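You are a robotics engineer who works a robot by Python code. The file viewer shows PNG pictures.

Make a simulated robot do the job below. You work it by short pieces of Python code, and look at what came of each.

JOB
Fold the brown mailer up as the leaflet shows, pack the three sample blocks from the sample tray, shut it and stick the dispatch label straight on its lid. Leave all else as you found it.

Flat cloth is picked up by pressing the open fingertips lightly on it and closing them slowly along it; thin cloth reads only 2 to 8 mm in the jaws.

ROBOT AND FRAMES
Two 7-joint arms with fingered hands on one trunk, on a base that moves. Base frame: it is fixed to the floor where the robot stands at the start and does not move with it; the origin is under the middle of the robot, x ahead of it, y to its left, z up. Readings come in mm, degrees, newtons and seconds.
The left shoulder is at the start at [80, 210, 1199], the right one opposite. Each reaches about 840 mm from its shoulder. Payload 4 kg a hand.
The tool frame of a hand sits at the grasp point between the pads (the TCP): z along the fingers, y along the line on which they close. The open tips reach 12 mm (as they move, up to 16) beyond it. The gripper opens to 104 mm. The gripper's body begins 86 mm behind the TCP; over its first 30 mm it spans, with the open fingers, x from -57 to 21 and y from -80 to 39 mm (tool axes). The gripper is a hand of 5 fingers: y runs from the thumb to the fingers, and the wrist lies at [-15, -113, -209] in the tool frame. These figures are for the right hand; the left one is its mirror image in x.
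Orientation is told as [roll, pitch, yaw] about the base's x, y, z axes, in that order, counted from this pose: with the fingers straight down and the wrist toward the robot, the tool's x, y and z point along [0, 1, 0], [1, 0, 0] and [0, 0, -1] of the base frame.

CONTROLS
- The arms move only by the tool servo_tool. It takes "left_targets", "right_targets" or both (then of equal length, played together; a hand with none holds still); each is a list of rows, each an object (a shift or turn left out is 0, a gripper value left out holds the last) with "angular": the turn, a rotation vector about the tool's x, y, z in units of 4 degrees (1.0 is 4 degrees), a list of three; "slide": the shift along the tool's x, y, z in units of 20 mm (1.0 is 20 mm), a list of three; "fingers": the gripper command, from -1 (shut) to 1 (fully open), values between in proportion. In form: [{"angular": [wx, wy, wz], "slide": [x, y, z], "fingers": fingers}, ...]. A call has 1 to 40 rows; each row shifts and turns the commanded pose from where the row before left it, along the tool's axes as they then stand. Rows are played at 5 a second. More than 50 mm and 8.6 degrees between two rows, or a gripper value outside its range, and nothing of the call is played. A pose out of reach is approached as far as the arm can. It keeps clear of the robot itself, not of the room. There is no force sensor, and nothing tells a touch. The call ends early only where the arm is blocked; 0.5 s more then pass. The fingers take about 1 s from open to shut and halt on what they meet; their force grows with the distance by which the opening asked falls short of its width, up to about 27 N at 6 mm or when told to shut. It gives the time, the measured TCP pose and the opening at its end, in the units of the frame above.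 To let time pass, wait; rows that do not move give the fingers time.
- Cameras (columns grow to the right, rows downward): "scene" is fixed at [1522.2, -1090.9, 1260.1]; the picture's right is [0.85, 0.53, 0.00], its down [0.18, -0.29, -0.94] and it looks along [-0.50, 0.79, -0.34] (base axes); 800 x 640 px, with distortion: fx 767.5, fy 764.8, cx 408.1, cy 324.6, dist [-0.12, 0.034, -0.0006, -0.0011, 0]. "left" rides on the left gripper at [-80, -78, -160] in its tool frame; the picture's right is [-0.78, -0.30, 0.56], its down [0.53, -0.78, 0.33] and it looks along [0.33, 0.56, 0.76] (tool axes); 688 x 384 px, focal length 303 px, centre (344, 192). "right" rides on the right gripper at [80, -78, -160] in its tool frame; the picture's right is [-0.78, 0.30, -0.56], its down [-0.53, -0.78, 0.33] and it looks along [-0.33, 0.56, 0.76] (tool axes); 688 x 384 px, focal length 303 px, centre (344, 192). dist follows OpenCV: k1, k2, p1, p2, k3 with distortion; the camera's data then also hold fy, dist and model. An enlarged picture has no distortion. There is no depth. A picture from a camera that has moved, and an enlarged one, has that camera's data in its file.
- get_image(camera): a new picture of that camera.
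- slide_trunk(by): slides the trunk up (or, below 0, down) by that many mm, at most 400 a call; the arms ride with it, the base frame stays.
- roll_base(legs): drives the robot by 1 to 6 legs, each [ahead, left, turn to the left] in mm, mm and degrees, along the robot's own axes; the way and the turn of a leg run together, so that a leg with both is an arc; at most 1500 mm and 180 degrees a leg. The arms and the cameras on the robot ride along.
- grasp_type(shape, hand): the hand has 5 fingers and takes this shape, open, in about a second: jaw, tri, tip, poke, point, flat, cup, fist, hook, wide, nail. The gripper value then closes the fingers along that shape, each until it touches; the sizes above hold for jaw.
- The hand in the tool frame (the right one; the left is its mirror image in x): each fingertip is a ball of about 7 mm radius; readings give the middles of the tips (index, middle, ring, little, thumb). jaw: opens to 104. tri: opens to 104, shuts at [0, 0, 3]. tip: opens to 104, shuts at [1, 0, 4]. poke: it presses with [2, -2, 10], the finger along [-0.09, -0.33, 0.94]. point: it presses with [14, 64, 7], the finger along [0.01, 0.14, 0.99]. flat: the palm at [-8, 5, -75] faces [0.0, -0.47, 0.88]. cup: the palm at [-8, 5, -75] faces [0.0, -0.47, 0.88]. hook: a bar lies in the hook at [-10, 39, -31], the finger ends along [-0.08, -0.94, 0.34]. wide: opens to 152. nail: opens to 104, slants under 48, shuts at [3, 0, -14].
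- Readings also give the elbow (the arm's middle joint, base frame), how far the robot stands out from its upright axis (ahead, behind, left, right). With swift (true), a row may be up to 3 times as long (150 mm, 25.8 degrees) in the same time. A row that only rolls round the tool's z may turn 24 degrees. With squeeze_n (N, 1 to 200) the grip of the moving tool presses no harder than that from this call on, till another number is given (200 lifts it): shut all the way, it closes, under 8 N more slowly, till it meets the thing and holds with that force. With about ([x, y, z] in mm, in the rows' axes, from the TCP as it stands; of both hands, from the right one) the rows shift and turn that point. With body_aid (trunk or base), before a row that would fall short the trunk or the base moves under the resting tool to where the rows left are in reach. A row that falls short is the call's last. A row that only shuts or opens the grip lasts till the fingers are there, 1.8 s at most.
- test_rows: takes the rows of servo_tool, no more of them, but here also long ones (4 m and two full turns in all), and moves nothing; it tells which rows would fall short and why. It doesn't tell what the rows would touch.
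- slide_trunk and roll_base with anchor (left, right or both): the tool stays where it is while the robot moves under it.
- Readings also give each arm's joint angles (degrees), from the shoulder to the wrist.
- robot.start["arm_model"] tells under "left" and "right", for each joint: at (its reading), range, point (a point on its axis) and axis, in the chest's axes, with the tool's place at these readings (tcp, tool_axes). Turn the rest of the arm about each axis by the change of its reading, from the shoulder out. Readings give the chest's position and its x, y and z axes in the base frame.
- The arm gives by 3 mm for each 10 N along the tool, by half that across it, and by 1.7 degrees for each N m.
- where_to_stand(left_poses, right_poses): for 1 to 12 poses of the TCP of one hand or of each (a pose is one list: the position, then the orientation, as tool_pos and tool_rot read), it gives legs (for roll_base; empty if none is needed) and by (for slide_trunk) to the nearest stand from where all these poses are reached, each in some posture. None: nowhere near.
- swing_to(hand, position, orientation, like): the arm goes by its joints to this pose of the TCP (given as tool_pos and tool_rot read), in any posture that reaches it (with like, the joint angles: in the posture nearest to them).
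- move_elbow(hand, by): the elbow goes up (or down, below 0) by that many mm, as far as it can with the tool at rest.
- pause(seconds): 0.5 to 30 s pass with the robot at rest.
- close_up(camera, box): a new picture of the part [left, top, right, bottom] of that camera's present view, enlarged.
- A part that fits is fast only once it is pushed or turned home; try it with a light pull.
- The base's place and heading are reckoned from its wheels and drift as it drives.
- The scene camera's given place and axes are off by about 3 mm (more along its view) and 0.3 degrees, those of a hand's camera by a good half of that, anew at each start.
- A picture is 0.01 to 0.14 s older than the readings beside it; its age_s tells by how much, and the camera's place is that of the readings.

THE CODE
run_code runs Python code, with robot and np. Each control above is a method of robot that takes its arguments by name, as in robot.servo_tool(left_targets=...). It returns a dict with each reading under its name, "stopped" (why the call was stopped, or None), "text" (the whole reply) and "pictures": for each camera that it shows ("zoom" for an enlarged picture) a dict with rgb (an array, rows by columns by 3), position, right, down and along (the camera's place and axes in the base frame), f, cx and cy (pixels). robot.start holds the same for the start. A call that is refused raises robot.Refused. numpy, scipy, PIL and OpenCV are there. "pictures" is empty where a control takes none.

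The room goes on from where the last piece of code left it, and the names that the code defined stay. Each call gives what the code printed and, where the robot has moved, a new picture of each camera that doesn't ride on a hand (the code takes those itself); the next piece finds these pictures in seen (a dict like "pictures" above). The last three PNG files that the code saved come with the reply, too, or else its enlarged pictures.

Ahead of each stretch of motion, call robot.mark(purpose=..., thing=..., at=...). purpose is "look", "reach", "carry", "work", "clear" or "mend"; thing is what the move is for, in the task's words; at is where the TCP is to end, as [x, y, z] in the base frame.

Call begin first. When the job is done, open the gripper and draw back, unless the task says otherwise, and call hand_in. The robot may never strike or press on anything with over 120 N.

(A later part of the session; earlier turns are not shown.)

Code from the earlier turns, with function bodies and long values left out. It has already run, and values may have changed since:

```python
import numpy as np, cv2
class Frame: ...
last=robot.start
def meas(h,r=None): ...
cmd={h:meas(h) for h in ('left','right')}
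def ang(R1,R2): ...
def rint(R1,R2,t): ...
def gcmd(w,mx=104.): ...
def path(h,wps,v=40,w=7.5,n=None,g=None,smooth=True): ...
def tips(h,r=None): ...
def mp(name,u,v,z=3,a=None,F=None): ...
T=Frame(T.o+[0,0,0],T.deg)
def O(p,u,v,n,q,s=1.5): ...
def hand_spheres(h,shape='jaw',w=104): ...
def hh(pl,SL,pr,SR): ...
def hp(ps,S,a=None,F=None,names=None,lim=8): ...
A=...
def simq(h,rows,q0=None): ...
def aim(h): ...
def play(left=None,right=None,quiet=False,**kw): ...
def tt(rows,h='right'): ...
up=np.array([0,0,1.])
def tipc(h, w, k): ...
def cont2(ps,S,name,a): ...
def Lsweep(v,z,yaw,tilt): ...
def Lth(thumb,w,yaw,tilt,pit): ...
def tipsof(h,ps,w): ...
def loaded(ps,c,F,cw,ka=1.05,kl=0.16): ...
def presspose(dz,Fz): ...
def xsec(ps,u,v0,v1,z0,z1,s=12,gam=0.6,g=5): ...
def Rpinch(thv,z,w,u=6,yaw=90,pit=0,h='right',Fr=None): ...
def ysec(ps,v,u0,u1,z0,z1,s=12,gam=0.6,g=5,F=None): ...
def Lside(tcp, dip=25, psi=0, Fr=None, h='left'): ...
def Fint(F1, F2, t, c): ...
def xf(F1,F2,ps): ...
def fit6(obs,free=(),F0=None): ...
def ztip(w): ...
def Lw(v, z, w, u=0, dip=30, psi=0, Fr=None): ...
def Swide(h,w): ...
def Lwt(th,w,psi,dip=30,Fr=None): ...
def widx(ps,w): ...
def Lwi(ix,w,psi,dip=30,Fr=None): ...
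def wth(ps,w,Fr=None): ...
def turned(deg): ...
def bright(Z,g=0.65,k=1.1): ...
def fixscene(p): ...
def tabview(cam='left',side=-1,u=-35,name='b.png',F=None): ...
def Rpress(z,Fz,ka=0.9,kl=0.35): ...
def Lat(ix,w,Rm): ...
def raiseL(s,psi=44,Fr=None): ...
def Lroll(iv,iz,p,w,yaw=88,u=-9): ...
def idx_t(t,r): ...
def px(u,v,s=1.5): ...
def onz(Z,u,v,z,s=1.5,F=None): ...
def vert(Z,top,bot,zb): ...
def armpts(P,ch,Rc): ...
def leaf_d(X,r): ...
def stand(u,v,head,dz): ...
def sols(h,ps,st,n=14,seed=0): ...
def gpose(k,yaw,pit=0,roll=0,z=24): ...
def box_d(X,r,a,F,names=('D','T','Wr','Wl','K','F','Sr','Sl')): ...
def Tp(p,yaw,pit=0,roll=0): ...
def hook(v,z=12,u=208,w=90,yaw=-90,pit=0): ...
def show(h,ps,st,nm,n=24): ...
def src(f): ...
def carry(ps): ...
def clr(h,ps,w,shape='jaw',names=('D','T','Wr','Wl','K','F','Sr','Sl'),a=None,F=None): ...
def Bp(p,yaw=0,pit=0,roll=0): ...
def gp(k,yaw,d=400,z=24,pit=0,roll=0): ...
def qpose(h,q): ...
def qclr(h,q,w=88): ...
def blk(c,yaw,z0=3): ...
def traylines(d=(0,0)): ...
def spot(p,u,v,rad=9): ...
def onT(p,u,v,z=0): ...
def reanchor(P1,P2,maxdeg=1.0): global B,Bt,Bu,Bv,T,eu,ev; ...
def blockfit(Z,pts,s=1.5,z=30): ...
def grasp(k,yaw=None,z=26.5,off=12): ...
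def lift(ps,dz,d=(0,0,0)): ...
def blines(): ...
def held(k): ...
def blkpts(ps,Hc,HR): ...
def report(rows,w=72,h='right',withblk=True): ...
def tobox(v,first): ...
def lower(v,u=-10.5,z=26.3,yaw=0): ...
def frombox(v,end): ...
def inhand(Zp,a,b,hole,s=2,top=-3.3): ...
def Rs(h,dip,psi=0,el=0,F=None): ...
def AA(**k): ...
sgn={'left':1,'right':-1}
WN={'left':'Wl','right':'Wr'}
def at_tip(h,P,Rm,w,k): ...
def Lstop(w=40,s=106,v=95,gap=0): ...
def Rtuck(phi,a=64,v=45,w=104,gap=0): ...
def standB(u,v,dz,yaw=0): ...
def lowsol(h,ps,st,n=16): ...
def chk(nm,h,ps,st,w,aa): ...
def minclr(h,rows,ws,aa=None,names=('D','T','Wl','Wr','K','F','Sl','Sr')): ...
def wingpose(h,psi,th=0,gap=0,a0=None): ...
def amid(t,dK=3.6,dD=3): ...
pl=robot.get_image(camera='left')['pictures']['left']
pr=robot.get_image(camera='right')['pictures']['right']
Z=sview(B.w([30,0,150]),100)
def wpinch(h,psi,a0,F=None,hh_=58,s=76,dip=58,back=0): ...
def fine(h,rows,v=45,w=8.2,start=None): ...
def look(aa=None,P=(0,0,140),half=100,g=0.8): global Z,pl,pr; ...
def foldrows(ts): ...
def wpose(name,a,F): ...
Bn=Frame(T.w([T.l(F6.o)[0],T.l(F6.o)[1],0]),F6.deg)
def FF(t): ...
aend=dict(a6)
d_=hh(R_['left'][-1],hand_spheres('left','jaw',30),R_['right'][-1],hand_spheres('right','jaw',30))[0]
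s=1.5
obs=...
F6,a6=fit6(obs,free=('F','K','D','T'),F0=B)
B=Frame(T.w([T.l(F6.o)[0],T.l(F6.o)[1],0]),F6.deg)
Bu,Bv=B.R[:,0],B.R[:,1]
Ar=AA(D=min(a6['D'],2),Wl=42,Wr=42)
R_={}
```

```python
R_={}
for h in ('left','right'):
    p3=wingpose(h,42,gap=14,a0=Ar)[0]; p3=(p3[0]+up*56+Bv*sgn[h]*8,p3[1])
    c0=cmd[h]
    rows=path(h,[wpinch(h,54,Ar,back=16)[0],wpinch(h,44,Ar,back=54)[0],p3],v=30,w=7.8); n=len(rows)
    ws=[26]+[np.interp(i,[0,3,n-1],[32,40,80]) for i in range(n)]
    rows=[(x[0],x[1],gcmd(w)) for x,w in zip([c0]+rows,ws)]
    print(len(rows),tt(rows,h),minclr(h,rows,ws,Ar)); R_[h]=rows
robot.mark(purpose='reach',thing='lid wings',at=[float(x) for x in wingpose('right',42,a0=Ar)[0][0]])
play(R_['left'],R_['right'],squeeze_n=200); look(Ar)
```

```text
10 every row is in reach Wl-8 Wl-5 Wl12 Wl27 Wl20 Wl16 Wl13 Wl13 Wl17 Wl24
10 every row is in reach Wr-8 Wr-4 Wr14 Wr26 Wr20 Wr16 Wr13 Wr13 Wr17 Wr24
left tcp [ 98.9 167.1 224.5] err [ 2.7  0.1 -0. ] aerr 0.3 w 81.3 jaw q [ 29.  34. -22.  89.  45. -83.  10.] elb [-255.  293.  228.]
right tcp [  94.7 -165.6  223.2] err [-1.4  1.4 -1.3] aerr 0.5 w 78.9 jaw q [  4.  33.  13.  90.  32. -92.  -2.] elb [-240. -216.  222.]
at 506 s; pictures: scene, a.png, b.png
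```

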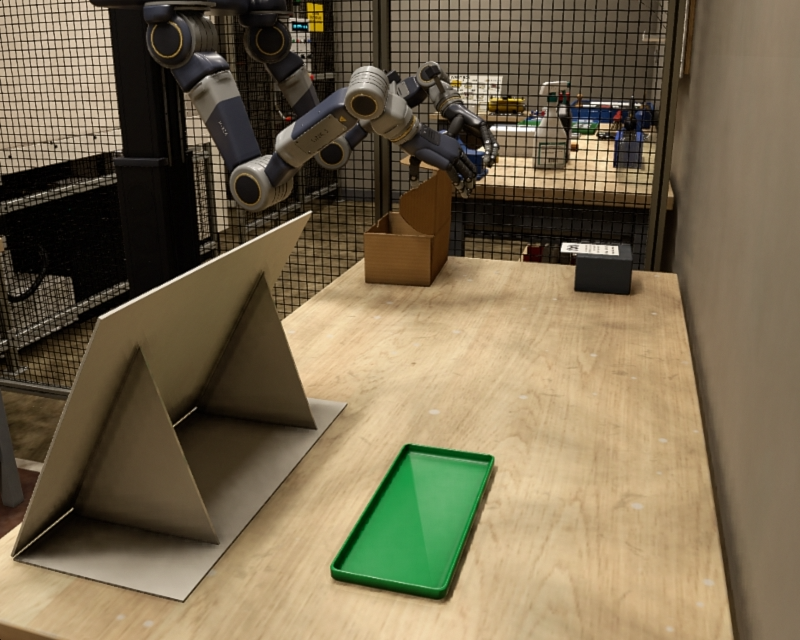

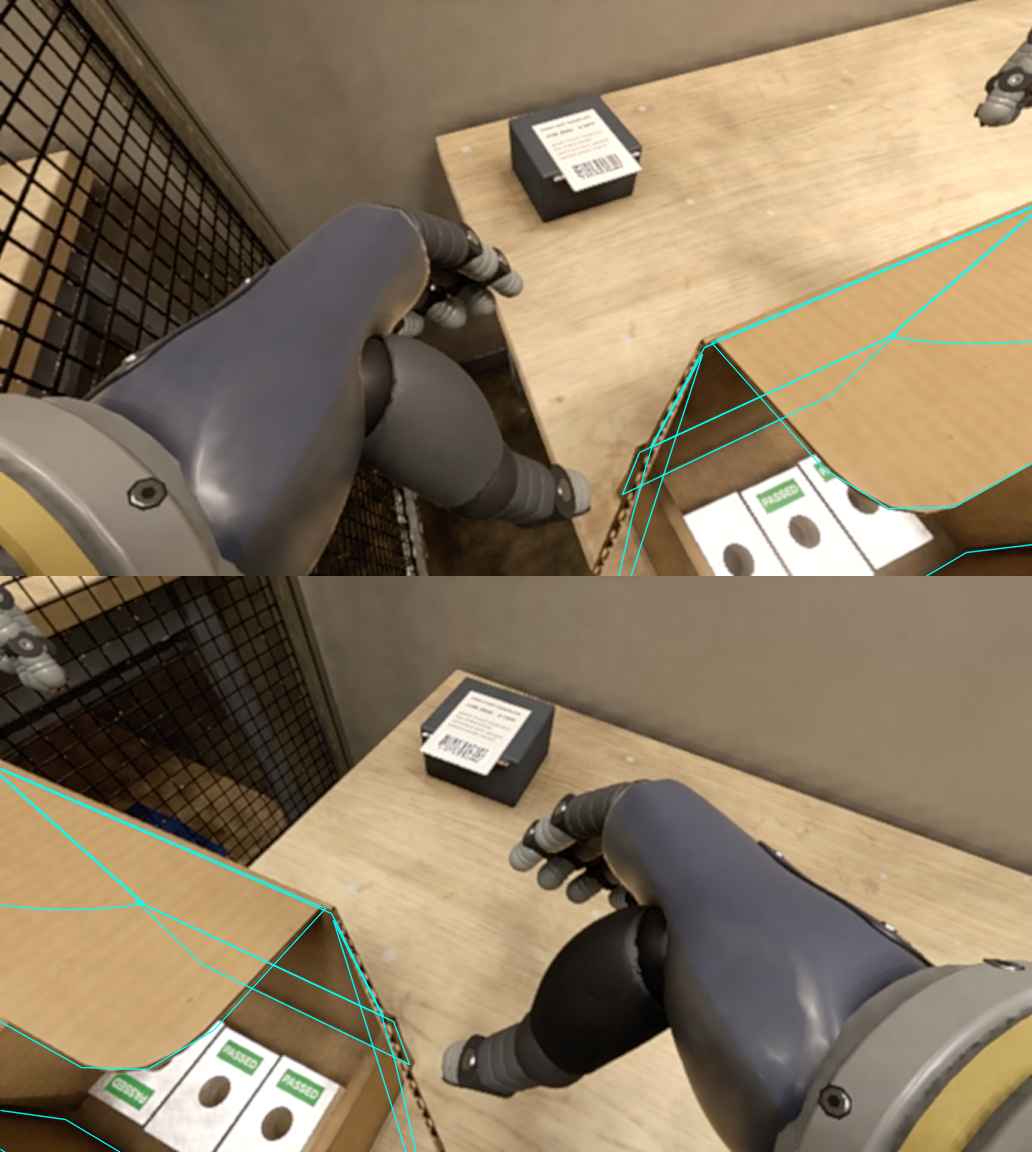

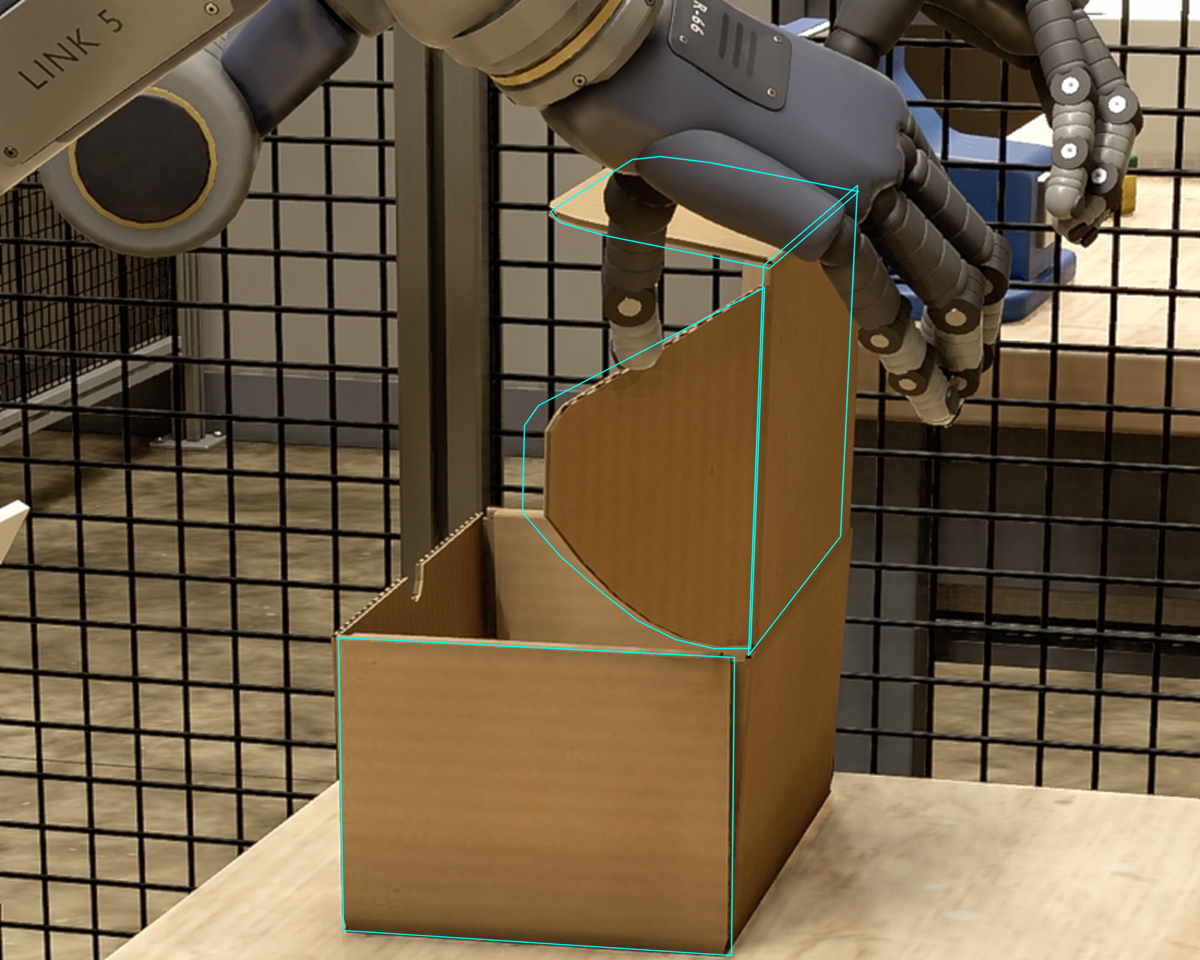

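```python
A.update(Wl=37,Wr=37); A0=dict(A)
def wingpose(h,psi,th=0,gap=0,a0=None,F=None):
    aa=dict(a0 or A); aa['D']=aa['D']+th; aa[WN[h]]=psi; xs=[37,60,80,98]
    hh_=np.interp(psi,xs,[80,76,66,54]); s=np.interp(psi,xs,[64,66,74,84])+th*0.2
    w=np.interp(psi,xs,[84,82,76,66]); Rm=Rs(h,58,np.interp(psi,[0,100],[0,12]),0.6*th,F=F)
    ps=at_tip(h,mp(WN[h],170+s,sgn[h]*(96.5+hh_),-8.3-gap,a=aa,F=F),Rm,w,4); return ps,w,aa
R_={}
for h in ('left','right'):
    p0,w,_=wingpose(h,37,gap=12)
    rows=[(p0[0]+up*26+Bv*sgn[h]*3,p0[1],gcmd(84)),(p0[0]+up*2,p0[1],None)]
    print(minclr(h,rows,84))
    for psi,t in ((37,0),(45,0.5),(54,1),(63,1),(71,1)):
        ps,w,aa=wingpose(h,psi,a0=amid(t,1,2)); rows.append((*ps,gcmd(w)))
    R_[h]=fine(h,rows); print(tt(rows,h),len(R_[h]))
robot.mark(purpose='work',thing='lid wings',at=[float(x) for x in wingpose('right',98)[0][0]])
play(R_['left'],R_['right'])
aa=amid(1,1,2); aa.update(Wl=71,Wr=71); look(aa)
```

```text
Wl13 Wl12
every row is in reach 7
Wr13 Wr12
every row is in reach 7
left tcp [ 53.1 123.1 175. ] err [-0.   0.1 -0.4] aerr 0.3 w 81.3 jaw q [ 28.  22. -25.  95.  42. -79.   6.] elb [-307.  263.  200.]
right tcp [  53.3 -124.4  173.5] err [ 0.2 -1.4 -1.9] aerr 0.5 w 59.0 jaw q [ -0.  21.  12.  96.  33. -85.  -3.] elb [-298. -207.  196.]
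at 509 s; pictures: scene, a.png, b.png
```

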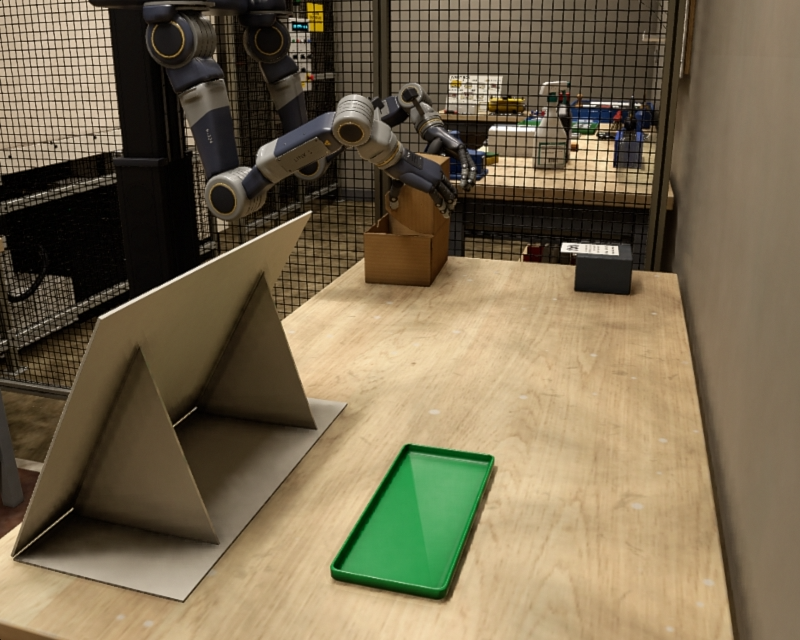

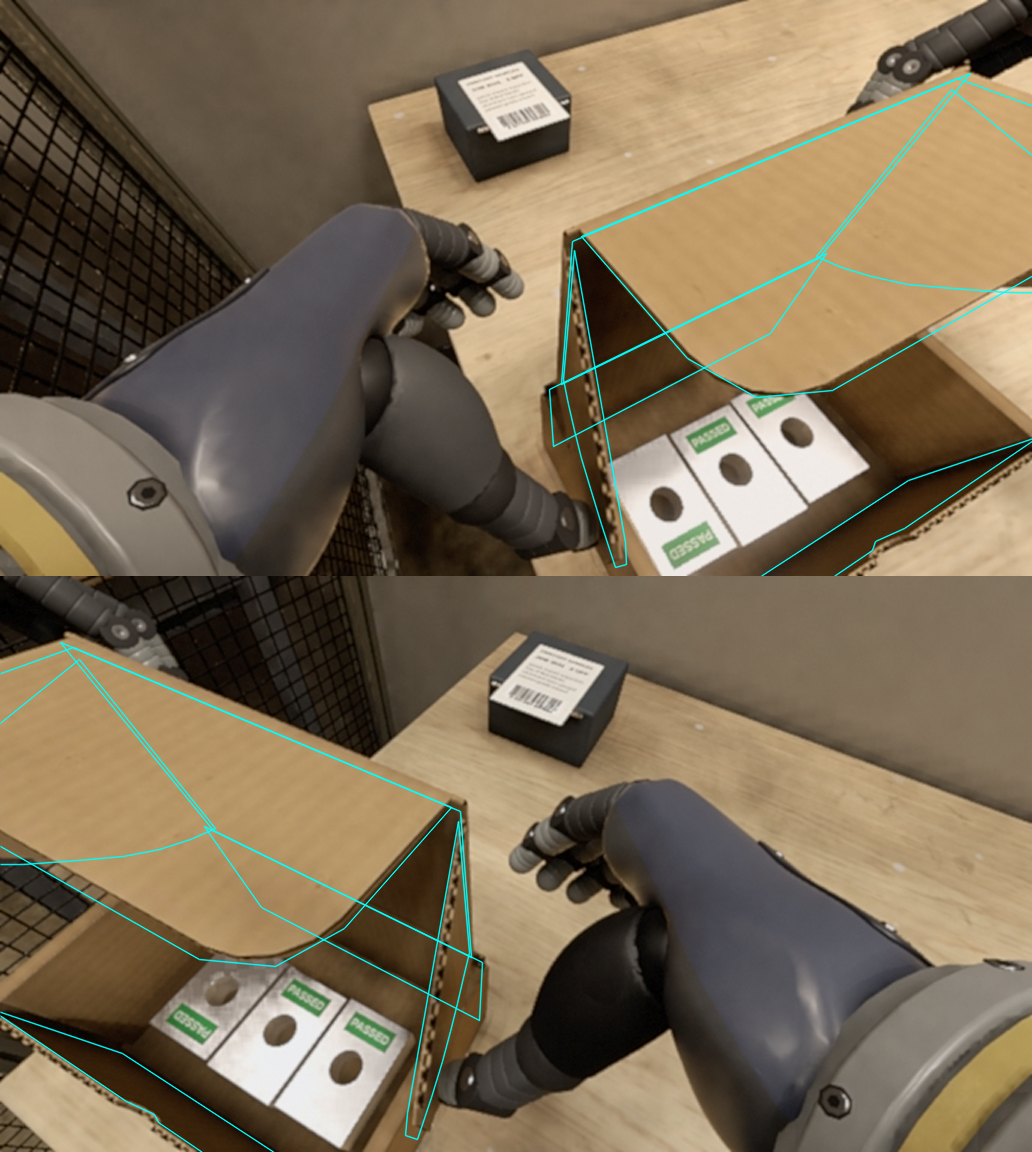

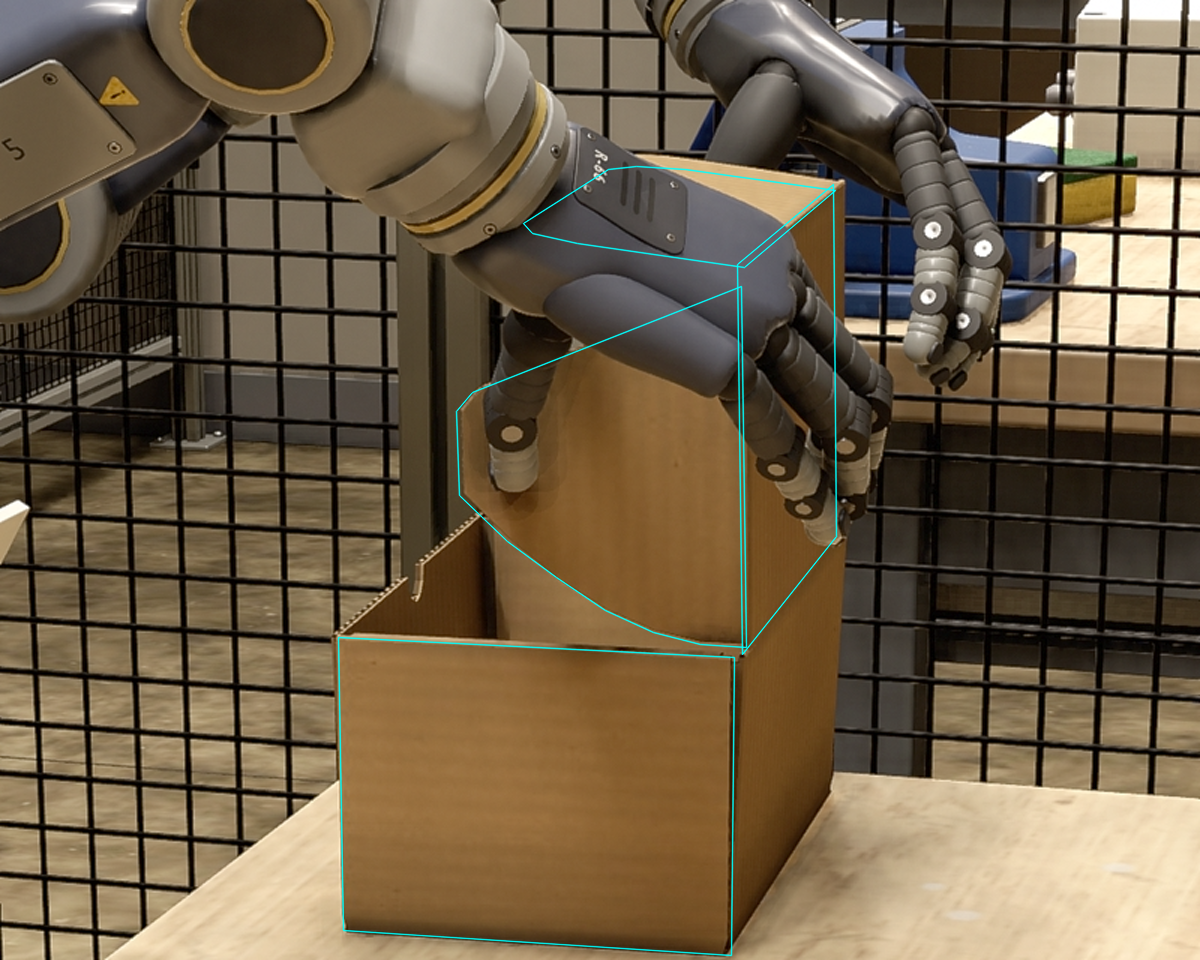

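```python
print(last['left_fingertips'],last['right_fingertips'])
def wingpose2(h,psi,th,hh_,s,w,a0,el=None,F=None,ps_=12):
    aa=dict(a0); aa['D']=aa['D']+th; aa[WN[h]]=psi; Rm=Rs(h,58,ps_,0.6*th if el is None else el,F=F)
    return at_tip(h,mp(WN[h],170+s,sgn[h]*(96.5+hh_),-8.3,a=aa,F=F),Rm,w,4),aa
R_={}
for h in ('left','right'):
    rows=[]
    for psi,hh_,s,w,ps_ in ((79,67,73,74,9.5),(86,62,78,68,10.5),(92,58,82,62,11.5),(97,55,85,57,12),(98,54,86,56,12)):
        ps,aa=wingpose2(h,psi,0,hh_,s,w,amid(1,0.5,0.5),ps_=ps_); rows.append((*ps,gcmd(w)))
    rows+=[(*ps,None)]*2
    R_[h]=rows; print(tt(rows,h),hp(ps,hand_spheres(h,'jaw',56),aa,names=('D','T','Sl','Sr'),lim=25))
play(R_['left'],R_['right']); print(B.l(tips('left')).round(1).tolist(),B.l(tips('right')).round(1).tolist())
aa.update(Wl=98,Wr=98); look(aa)
```

```text
[[-5.5, 46.6, 4.2], [11.5, 46.5, 3.9], [28.0, 47.1, 0.3], [43.2, 47.9, -14.0], [1.2, -53.3, 1.3]] [[6.4, 37.0, 5.2], [-10.5, 41.5, 3.6], [-27.0, 47.4, -0.5], [-42.7, 47.9, -14.4], [-1.5, -29.5, 3.4]]
every row is in reach {'D': (5.5, [-6, 35, 3]), 'T': (12.6, [-10, 39, -35])}
every row is in reach {'D': (5.5, [6, 35, 3]), 'T': (12.6, [10, 39, -35])}
left tcp [ 54.4  91.8 193.5] err [ 0.7 -0.7  0.4] aerr 0.2 w 58.6 jaw q [ 25.  26. -28.  95.  42. -80.  10.] elb [-289.  269.  208.]
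right tcp [ 53.6 -92.7 192.7] err [-0.1 -0.2 -0.4] aerr 0.2 w 60.0 jaw q [ -3.  23.  10.  96.  33. -87.  -0.] elb [-285. -202.  202.]
[[87.1, 78.5, 193.0], [90.2, 91.8, 184.3], [93.6, 106.6, 179.2], [99.7, 126.4, 181.3], [15.3, 97.3, 192.1]] [[86.2, -77.5, 192.8], [89.7, -92.1, 184.0], [92.0, -107.8, 178.3], [99.5, -125.9, 180.5], [12.7, -99.8, 190.4]]
at 511 s; pictures: scene, a.png, b.png
```

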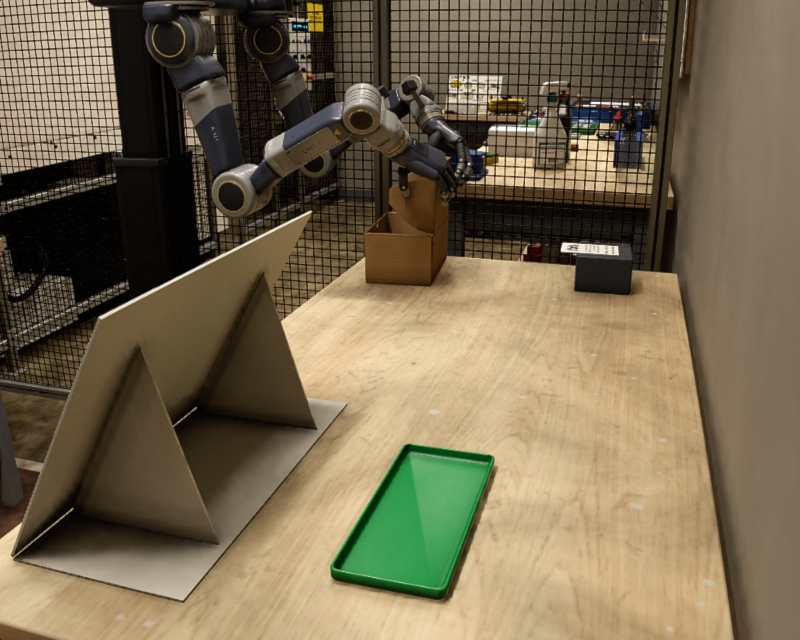

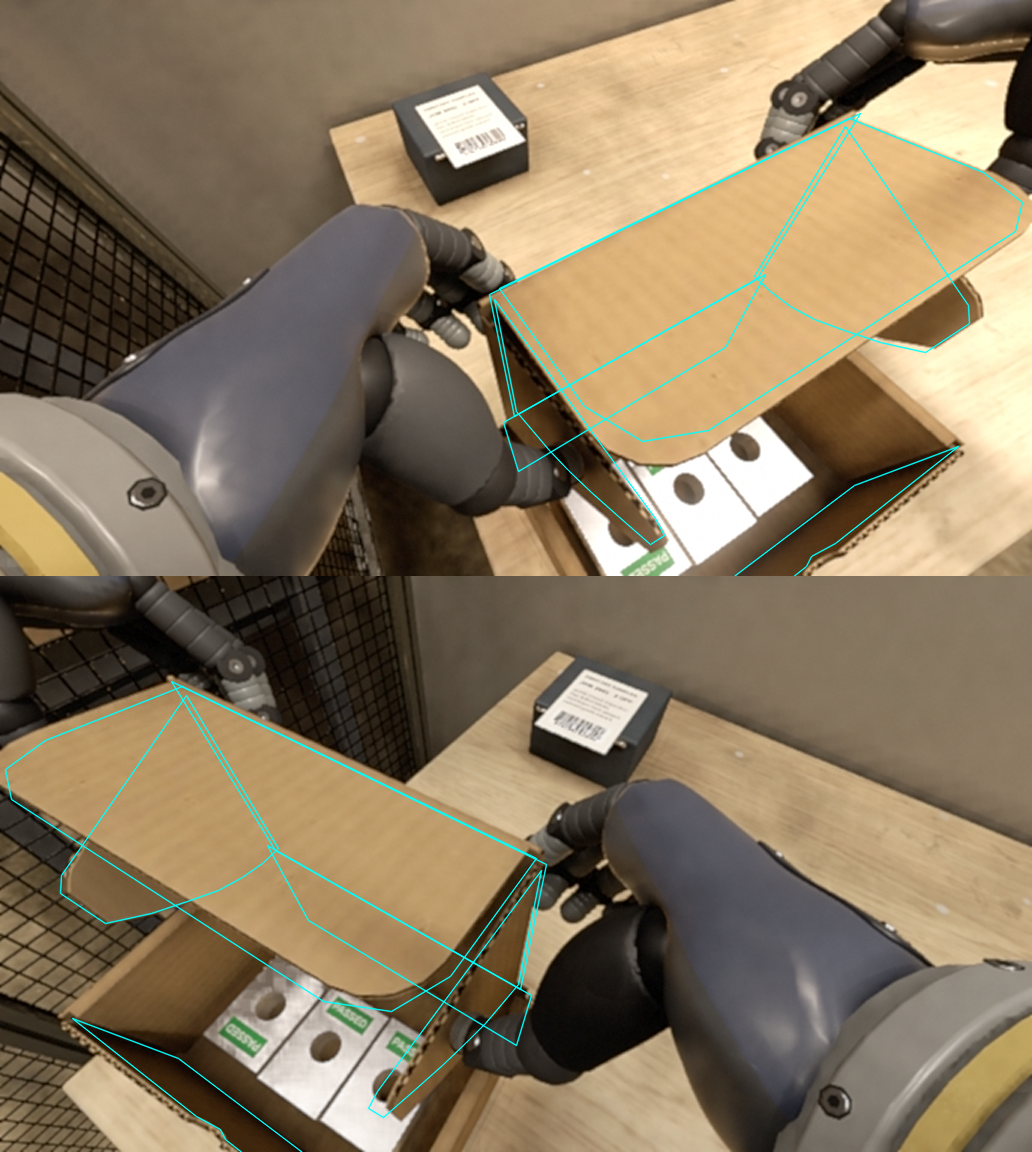

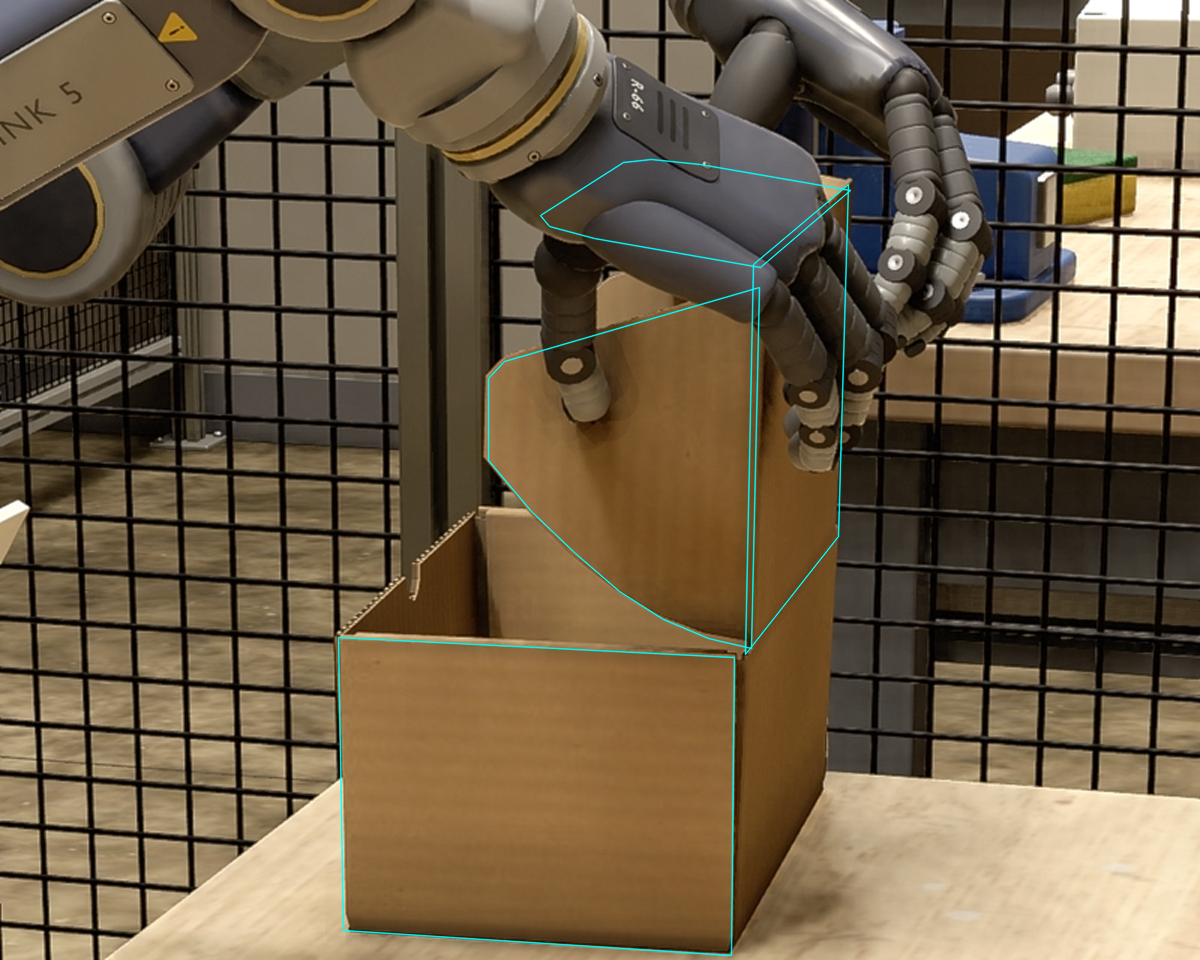

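```python
B=Frame(B.w([-1.5,0,0]),B.deg+0.6); Bu,Bv=B.R[:,0],B.R[:,1]
def tiltpose(h,th,K=None,F=None):
    aa=dict(A); aa['K']=K if K else np.interp(th,[0,15],[87,90]); aa['D']=th-(aa['K']-90); aa['Wl']=aa['Wr']=97
    rel=np.interp(th,[0,12,25,45],[6,12,7,-3]); s=np.interp(th,[0,12,25,45],[97,102,97,86])
    Rm=Rs(h,58,12,th+rel,F=F); ps=at_tip(h,mp('D',170+s,sgn[h]*78.5,-7,a=aa,F=F),Rm,56,0); return ps,aa
for h in ('left','right'):
    for th in (0,5,12,25,35,45):
        ps,aa=tiltpose(h,th); o,Rm=wpose(WN[h],aa,B); q=(ps[0]+ps[1]@tipc(h,56,4)-o)@Rm-[170,sgn[h]*96.5,0]
        if h=='right': print(th,B.l(ps[0]).round(),'thumb s,h,z',q.round(1),hp(ps,hand_spheres(h,'jaw',56),aa,names=('D','T','Sl','Sr'),lim=12))
R_={h:fine(h,[(*tiltpose(h,th)[0],None) for th in (1,6,12,18,25)]) for h in ('left','right')}
print([len(R_[h]) for h in R_],[tt(R_[h],h) for h in R_])
robot.mark(purpose='work',thing='mailer lid',at=[float(x) for x in tiltpose('right',45)[0][0]])
play(R_['left'],R_['right']); look(tiltpose('right',25)[1])
```

```text
0 [ 48. -92. 197.] thumb s,h,z [ 87.1 -58.5  -7.7] {'D': (0.5, [6, 35, 3]), 'T': (3.5, [10, 39, -35])}
5 [ 39. -92. 196.] thumb s,h,z [ 86.3 -58.   -7.6] {'D': (0.5, [6, 35, 3]), 'T': (2.3, [10, 39, -35])}
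12 [ 25. -92. 192.] thumb s,h,z [ 85.1 -57.1  -7.5] {'D': (-0.7, [9, 38, -23]), 'T': (1.2, [9, 38, -23])}
25 [  6. -92. 178.] thumb s,h,z [ 85.9 -58.3  -7.7] {'D': (0.5, [6, 35, 3]), 'T': (2.9, [10, 39, -35])}
35 [ -4. -92. 164.] thumb s,h,z [ 86.4 -59.   -7.8] {'D': (0.5, [6, 35, 3]), 'T': (6.5, [10, 39, -35])}
45 [-12. -92. 149.] thumb s,h,z [ 86.8 -59.2  -7.8] {'D': (0.5, [6, 35, 3]), 'T': (11.3, [10, 39, -35]), 'Sr': (11.2, [0, -36, 2])}
[6, 6] ['every row is in reach', 'every row is in reach']
left tcp [  7.6  94.4 178.8] err [1.4 2.  0.7] aerr 0.7 w 56.3 jaw q [ 33.  -9. -24. 111.  52. -52. -36.] elb [-444.  191.  194.]
right tcp [  7.  -91.6 177.5] err [ 0.8  0.7 -0.6] aerr 0.3 w 57.1 jaw q [ -4.  -7.  10. 110.  55. -50. -34.] elb [-445. -207.  190.]
at 513 s; pictures: scene, a.png, b.png
```

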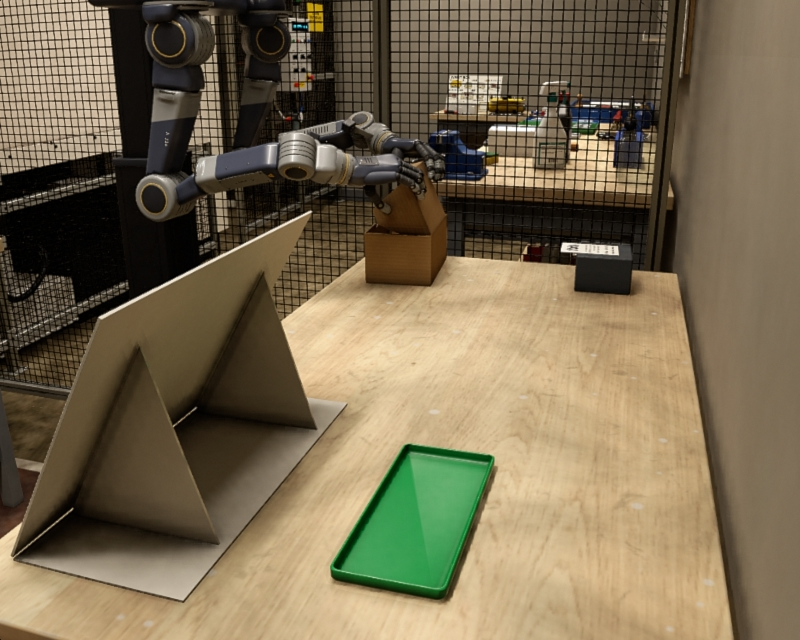

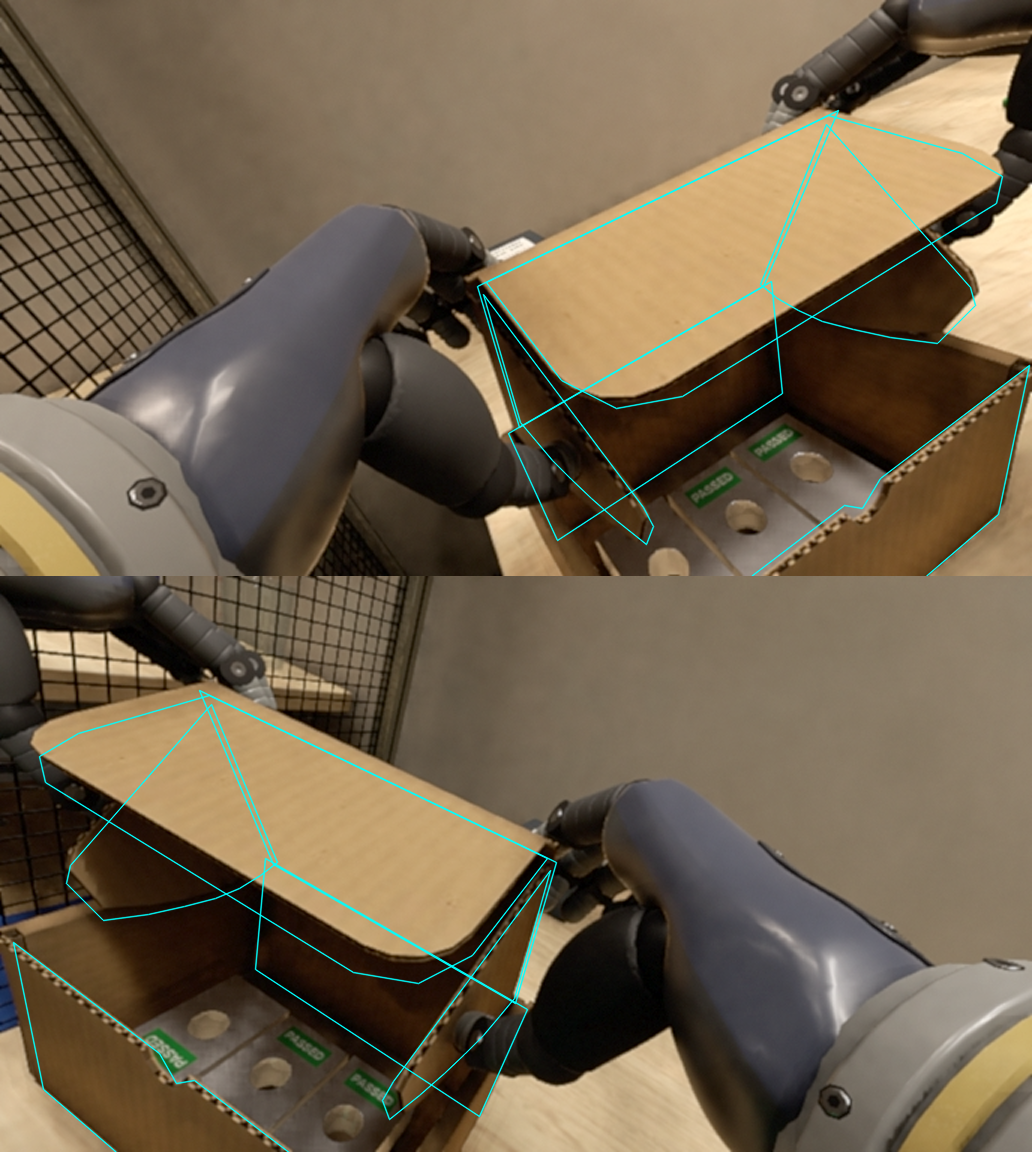

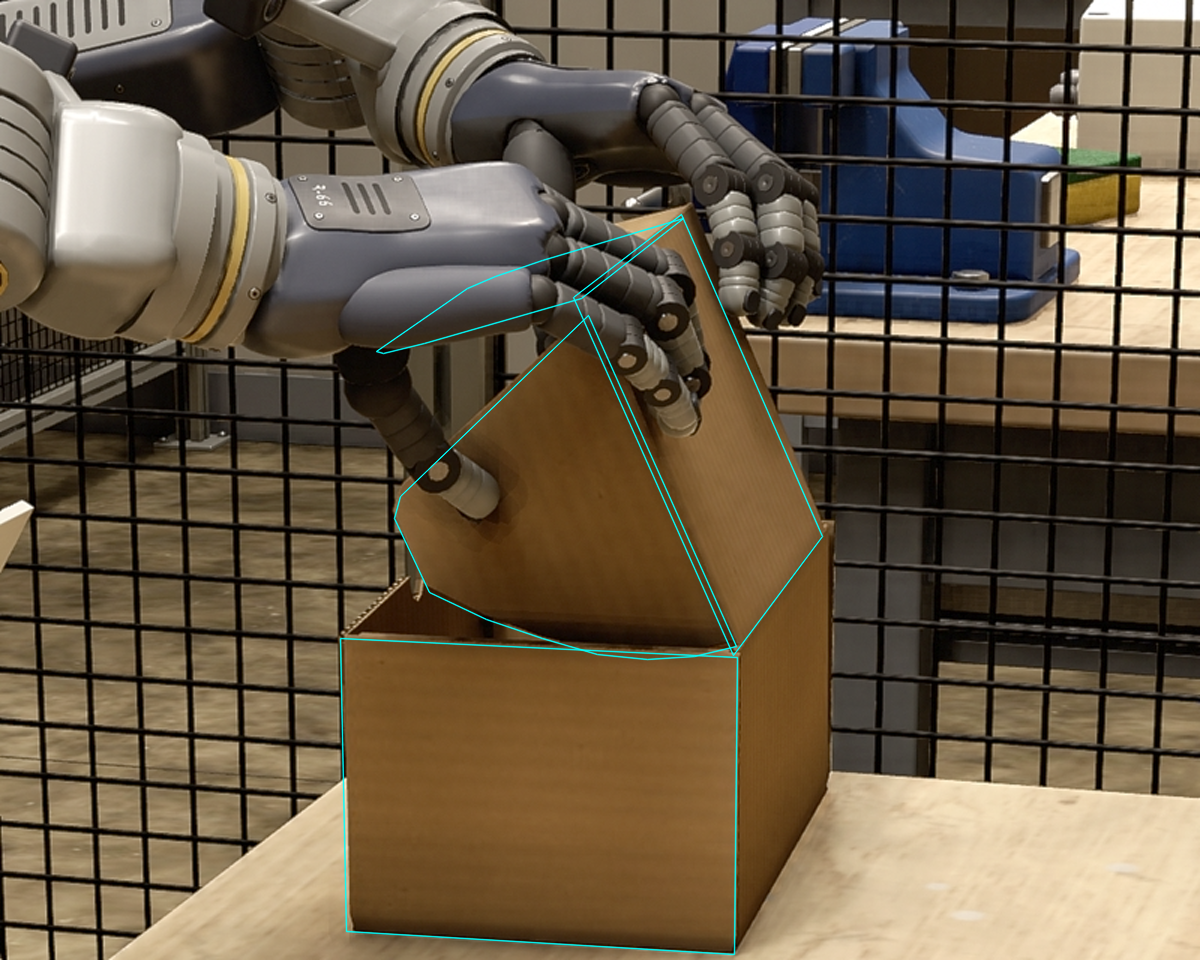

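```python
R_={h:fine(h,[(*tiltpose(h,th)[0],None) for th in (31,38,44)]) for h in ('left','right')}
print([tt(R_[h],h) for h in R_])
play(R_['left'],R_['right']); aa=tiltpose('right',43)[1]; look(aa,P=(0,0,120))
print(B.l(tips('left')).round(1).tolist(),B.l(tips('right')).round(1).tolist())
```

```text
['every row is in reach', 'every row is in reach']
left tcp [ -9.2  90.9 150.7] err [ 2.  -1.4  0.3] aerr 0.4 w 55.7 jaw q [ 33. -17. -20. 105.  72. -48. -66.] elb [-477.  164.  204.]
right tcp [-12.7 -92.6 150.4] err [-1.5 -0.3 -0. ] aerr 0.3 w 55.8 jaw q [ -4. -16.  10. 105.  77. -40. -62.] elb [-490. -207.  203.]
[[15.5, 77.5, 172.1], [23.6, 90.8, 167.8], [29.6, 105.6, 166.3], [32.8, 125.4, 172.0], [-33.8, 97.4, 124.4]] [[11.1, -78.5, 172.2], [20.1, -91.8, 167.9], [25.6, -107.5, 165.1], [29.9, -125.5, 171.8], [-36.7, -98.5, 124.6]]
at 514 s; pictures: scene, a.png, b.png
```

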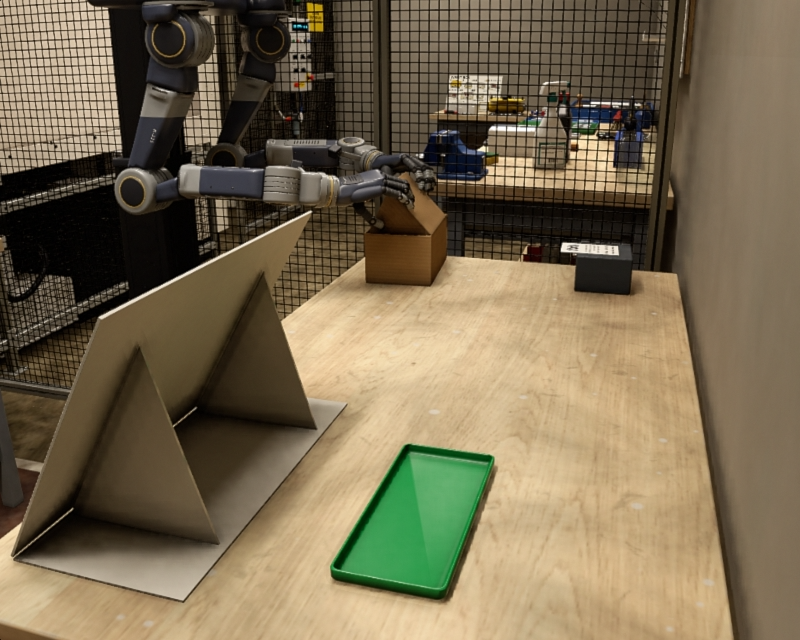

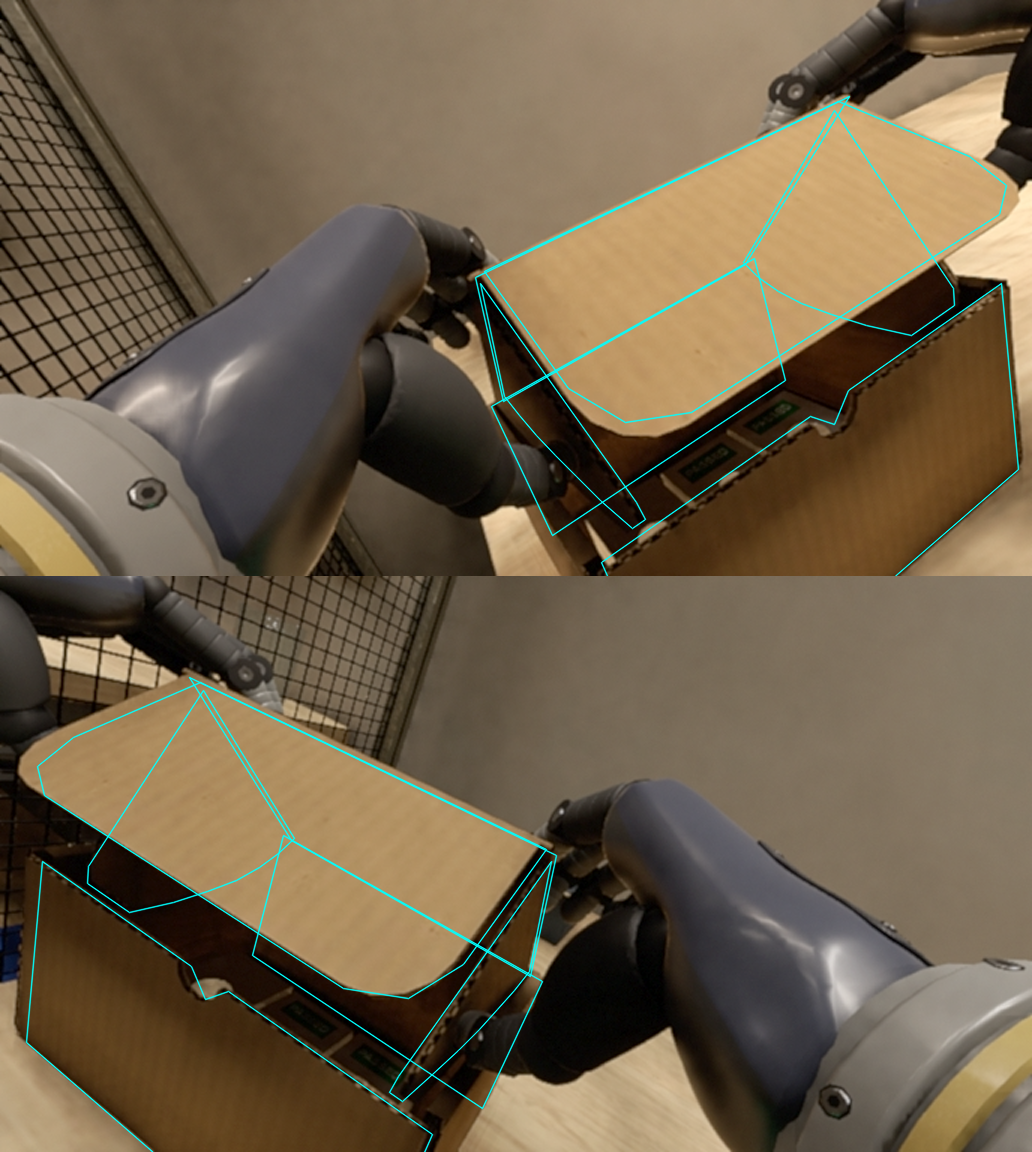

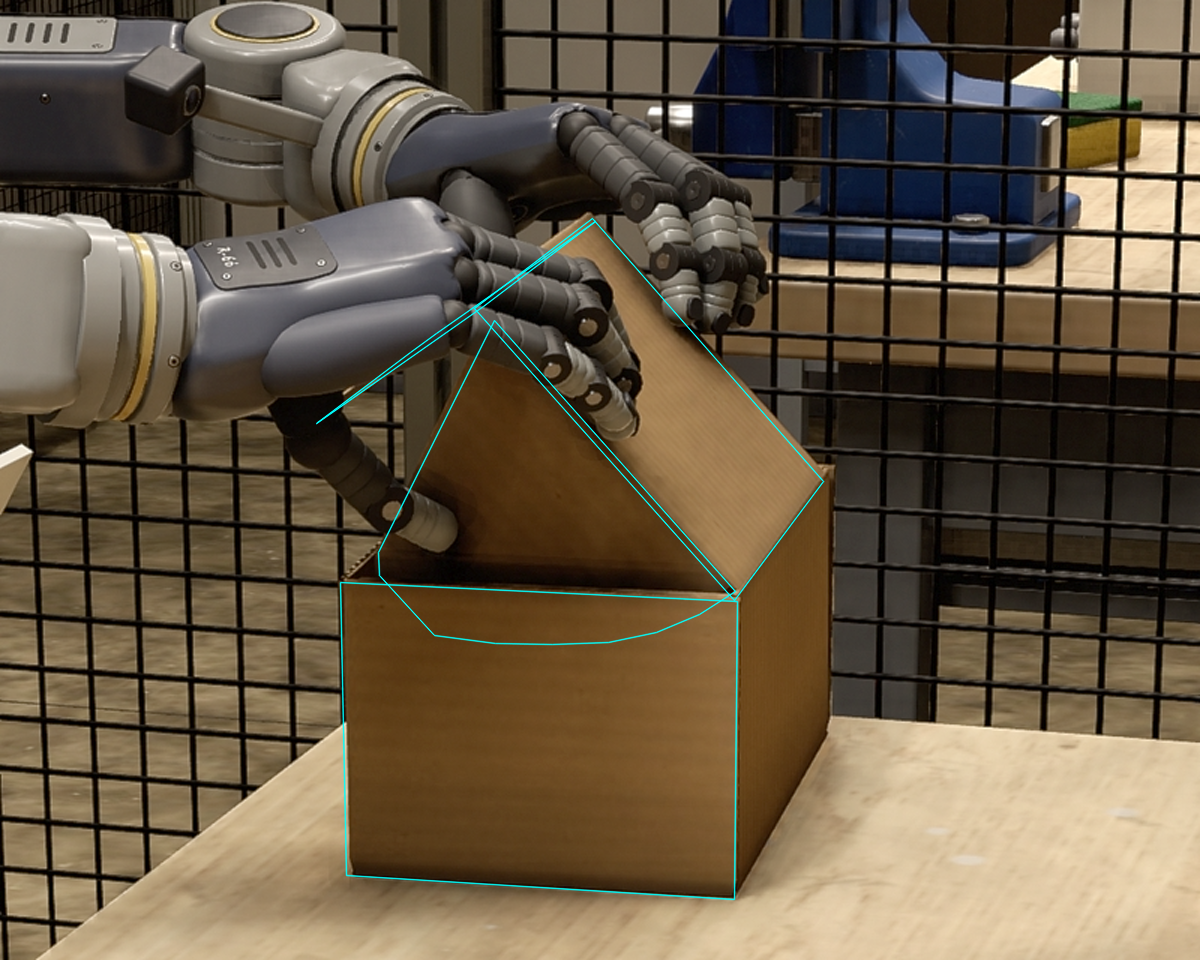

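```python
A.update(K=90.3,D=42.7,Wl=89,Wr=89,T=82.6)
RLs=Rs('left',58,34,4); Lst=at_tip('left',B.w([68.5+7+3,72,90]),RLs,62,0)
cl=cmd['left']; cr=cmd['right']
rl=path('left',[(cl[0]+Bv*16+Bu*12+up*12,cl[1]),(B.w([55,112,150]),rint(cl[1],RLs,0.55)),(Lst[0]+Bu*10+up*22+Bv*6,rint(cl[1],RLs,0.9)),Lst],n=10,g=gcmd(62))
RR=Rs('right',90,0,6); Rpre=at_tip('right',B.w([42,-6,232]),RR,104,0)
rr=path('right',[(cr[0]-Bv*18+Bu*6+up*16,cr[1]),(B.w([-12,-125,225]),rint(cr[1],RR,0.45)),(B.w([-16,-70,236]),rint(cr[1],RR,0.8)),Rpre],n=10,g=1.0)
rl=fine('left',rl); rr=fine('right',rr)
print(len(rl),len(rr),tt(rl,'left'),tt(rr))
for D_ in (43,26):
    print(minclr('left',rl,60,AA(D=D_))); print(minclr('right',rr,[65,80,95]+[104]*20,AA(D=D_)))
print([round(hh(a,hand_spheres('left','jaw',62),b,hand_spheres('right','jaw',104))[0]) for a,b in zip(rl,rr)])
print([round((T.l(armpts(o[2],np.zeros(3),np.eye(3))[:,:3])[:,1]).max()+52) for o in simq('left',rl)])
print([round(box_d(armpts(o[2],np.zeros(3),np.eye(3))[:,:3],armpts(o[2],np.zeros(3),np.eye(3))[:,3],A,B)) for o in simq('left',rl)])
```

```text
10 10 every row is in reach every row is in reach
Wl8 Wl10 Wl13 Wl15 Wl18 Wl20 Sl16 Sl9 Sl6 Sl2
Wr11 Wr16 Wr27 T32 T37 T29 T31 T38 T38 T39
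D-7 D1 D10 Wl15 Wl17 Wl19 Sl16 Sl9 Sl6 Sl2
D-6 D3 D14 D27 D34 T20 T12 T17 T17 T17
[174, 179, 187, 196, 202, 190, 178, 166, 146, 124]
[558, 566, 573, 580, 586, 590, 591, 591, 590, 584]
[90, 91, 90, 88, 88, 91, 89, 88, 87, 76]
at 514 s; pictures: scene
```

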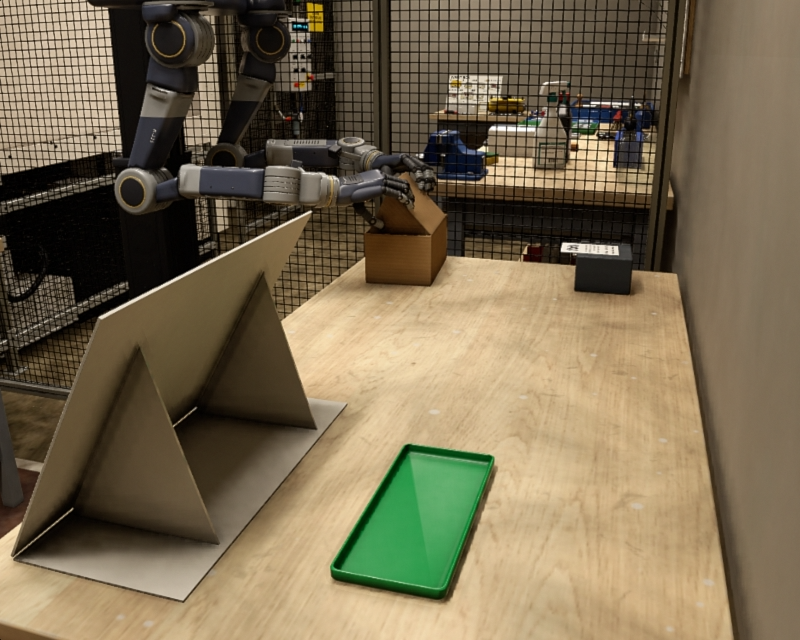

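```python
RLs=Rs('left',58,38,4); Lst=at_tip('left',B.w([68.5+7+4,72,90]),RLs,62,0)
rl=fine('left',path('left',[(cl[0]+Bv*16+Bu*12+up*12,cl[1]),(B.w([55,112,150]),rint(cl[1],RLs,0.55)),(Lst[0]+Bu*10+up*22+Bv*6,rint(cl[1],RLs,0.9)),Lst],n=10,g=gcmd(62)))
print(tt(rl,'left'),minclr('left',rl,62))
robot.mark(purpose='reach',thing='mailer lid',at=[float(x) for x in Rpre[0]])
play(rl,rr); print(B.l(tips('left')).round(1).tolist(),B.l(tips('right')).round(1).tolist())
look(AA(D=30),P=(0,0,130))
```

```text
every row is in reach Wl8 Wl11 Wl14 Wl16 Wl19 Wl22 Sl18 Sl12 Sl11 K5
left tcp [ 53.1 101.   88.5] err [-0.7  0.3  0.9] aerr 0.4 w 62.2 jaw q [ 25.  29. -27.  68.  59. -77. -32.] elb [-271.  277.  214.]
right tcp [-19.7 -11.5 227.6] err [-2.7  0.5 -1.2] aerr 0.5 w 95.2 jaw q [-27.  22. -13. 113. -22. -99.  30.] elb [-303. -165.  201.]
[[78.6, 71.6, 89.6], [88.4, 82.5, 81.8], [98.8, 95.3, 76.8], [112.2, 109.8, 79.2], [21.3, 124.0, 84.1]] [[38.8, -5.4, 230.8], [39.4, -22.2, 229.9], [40.1, -38.8, 234.0], [33.3, -54.1, 251.7], [-80.0, -11.2, 220.0]]
at 519 s; pictures: scene, a.png, b.png
```

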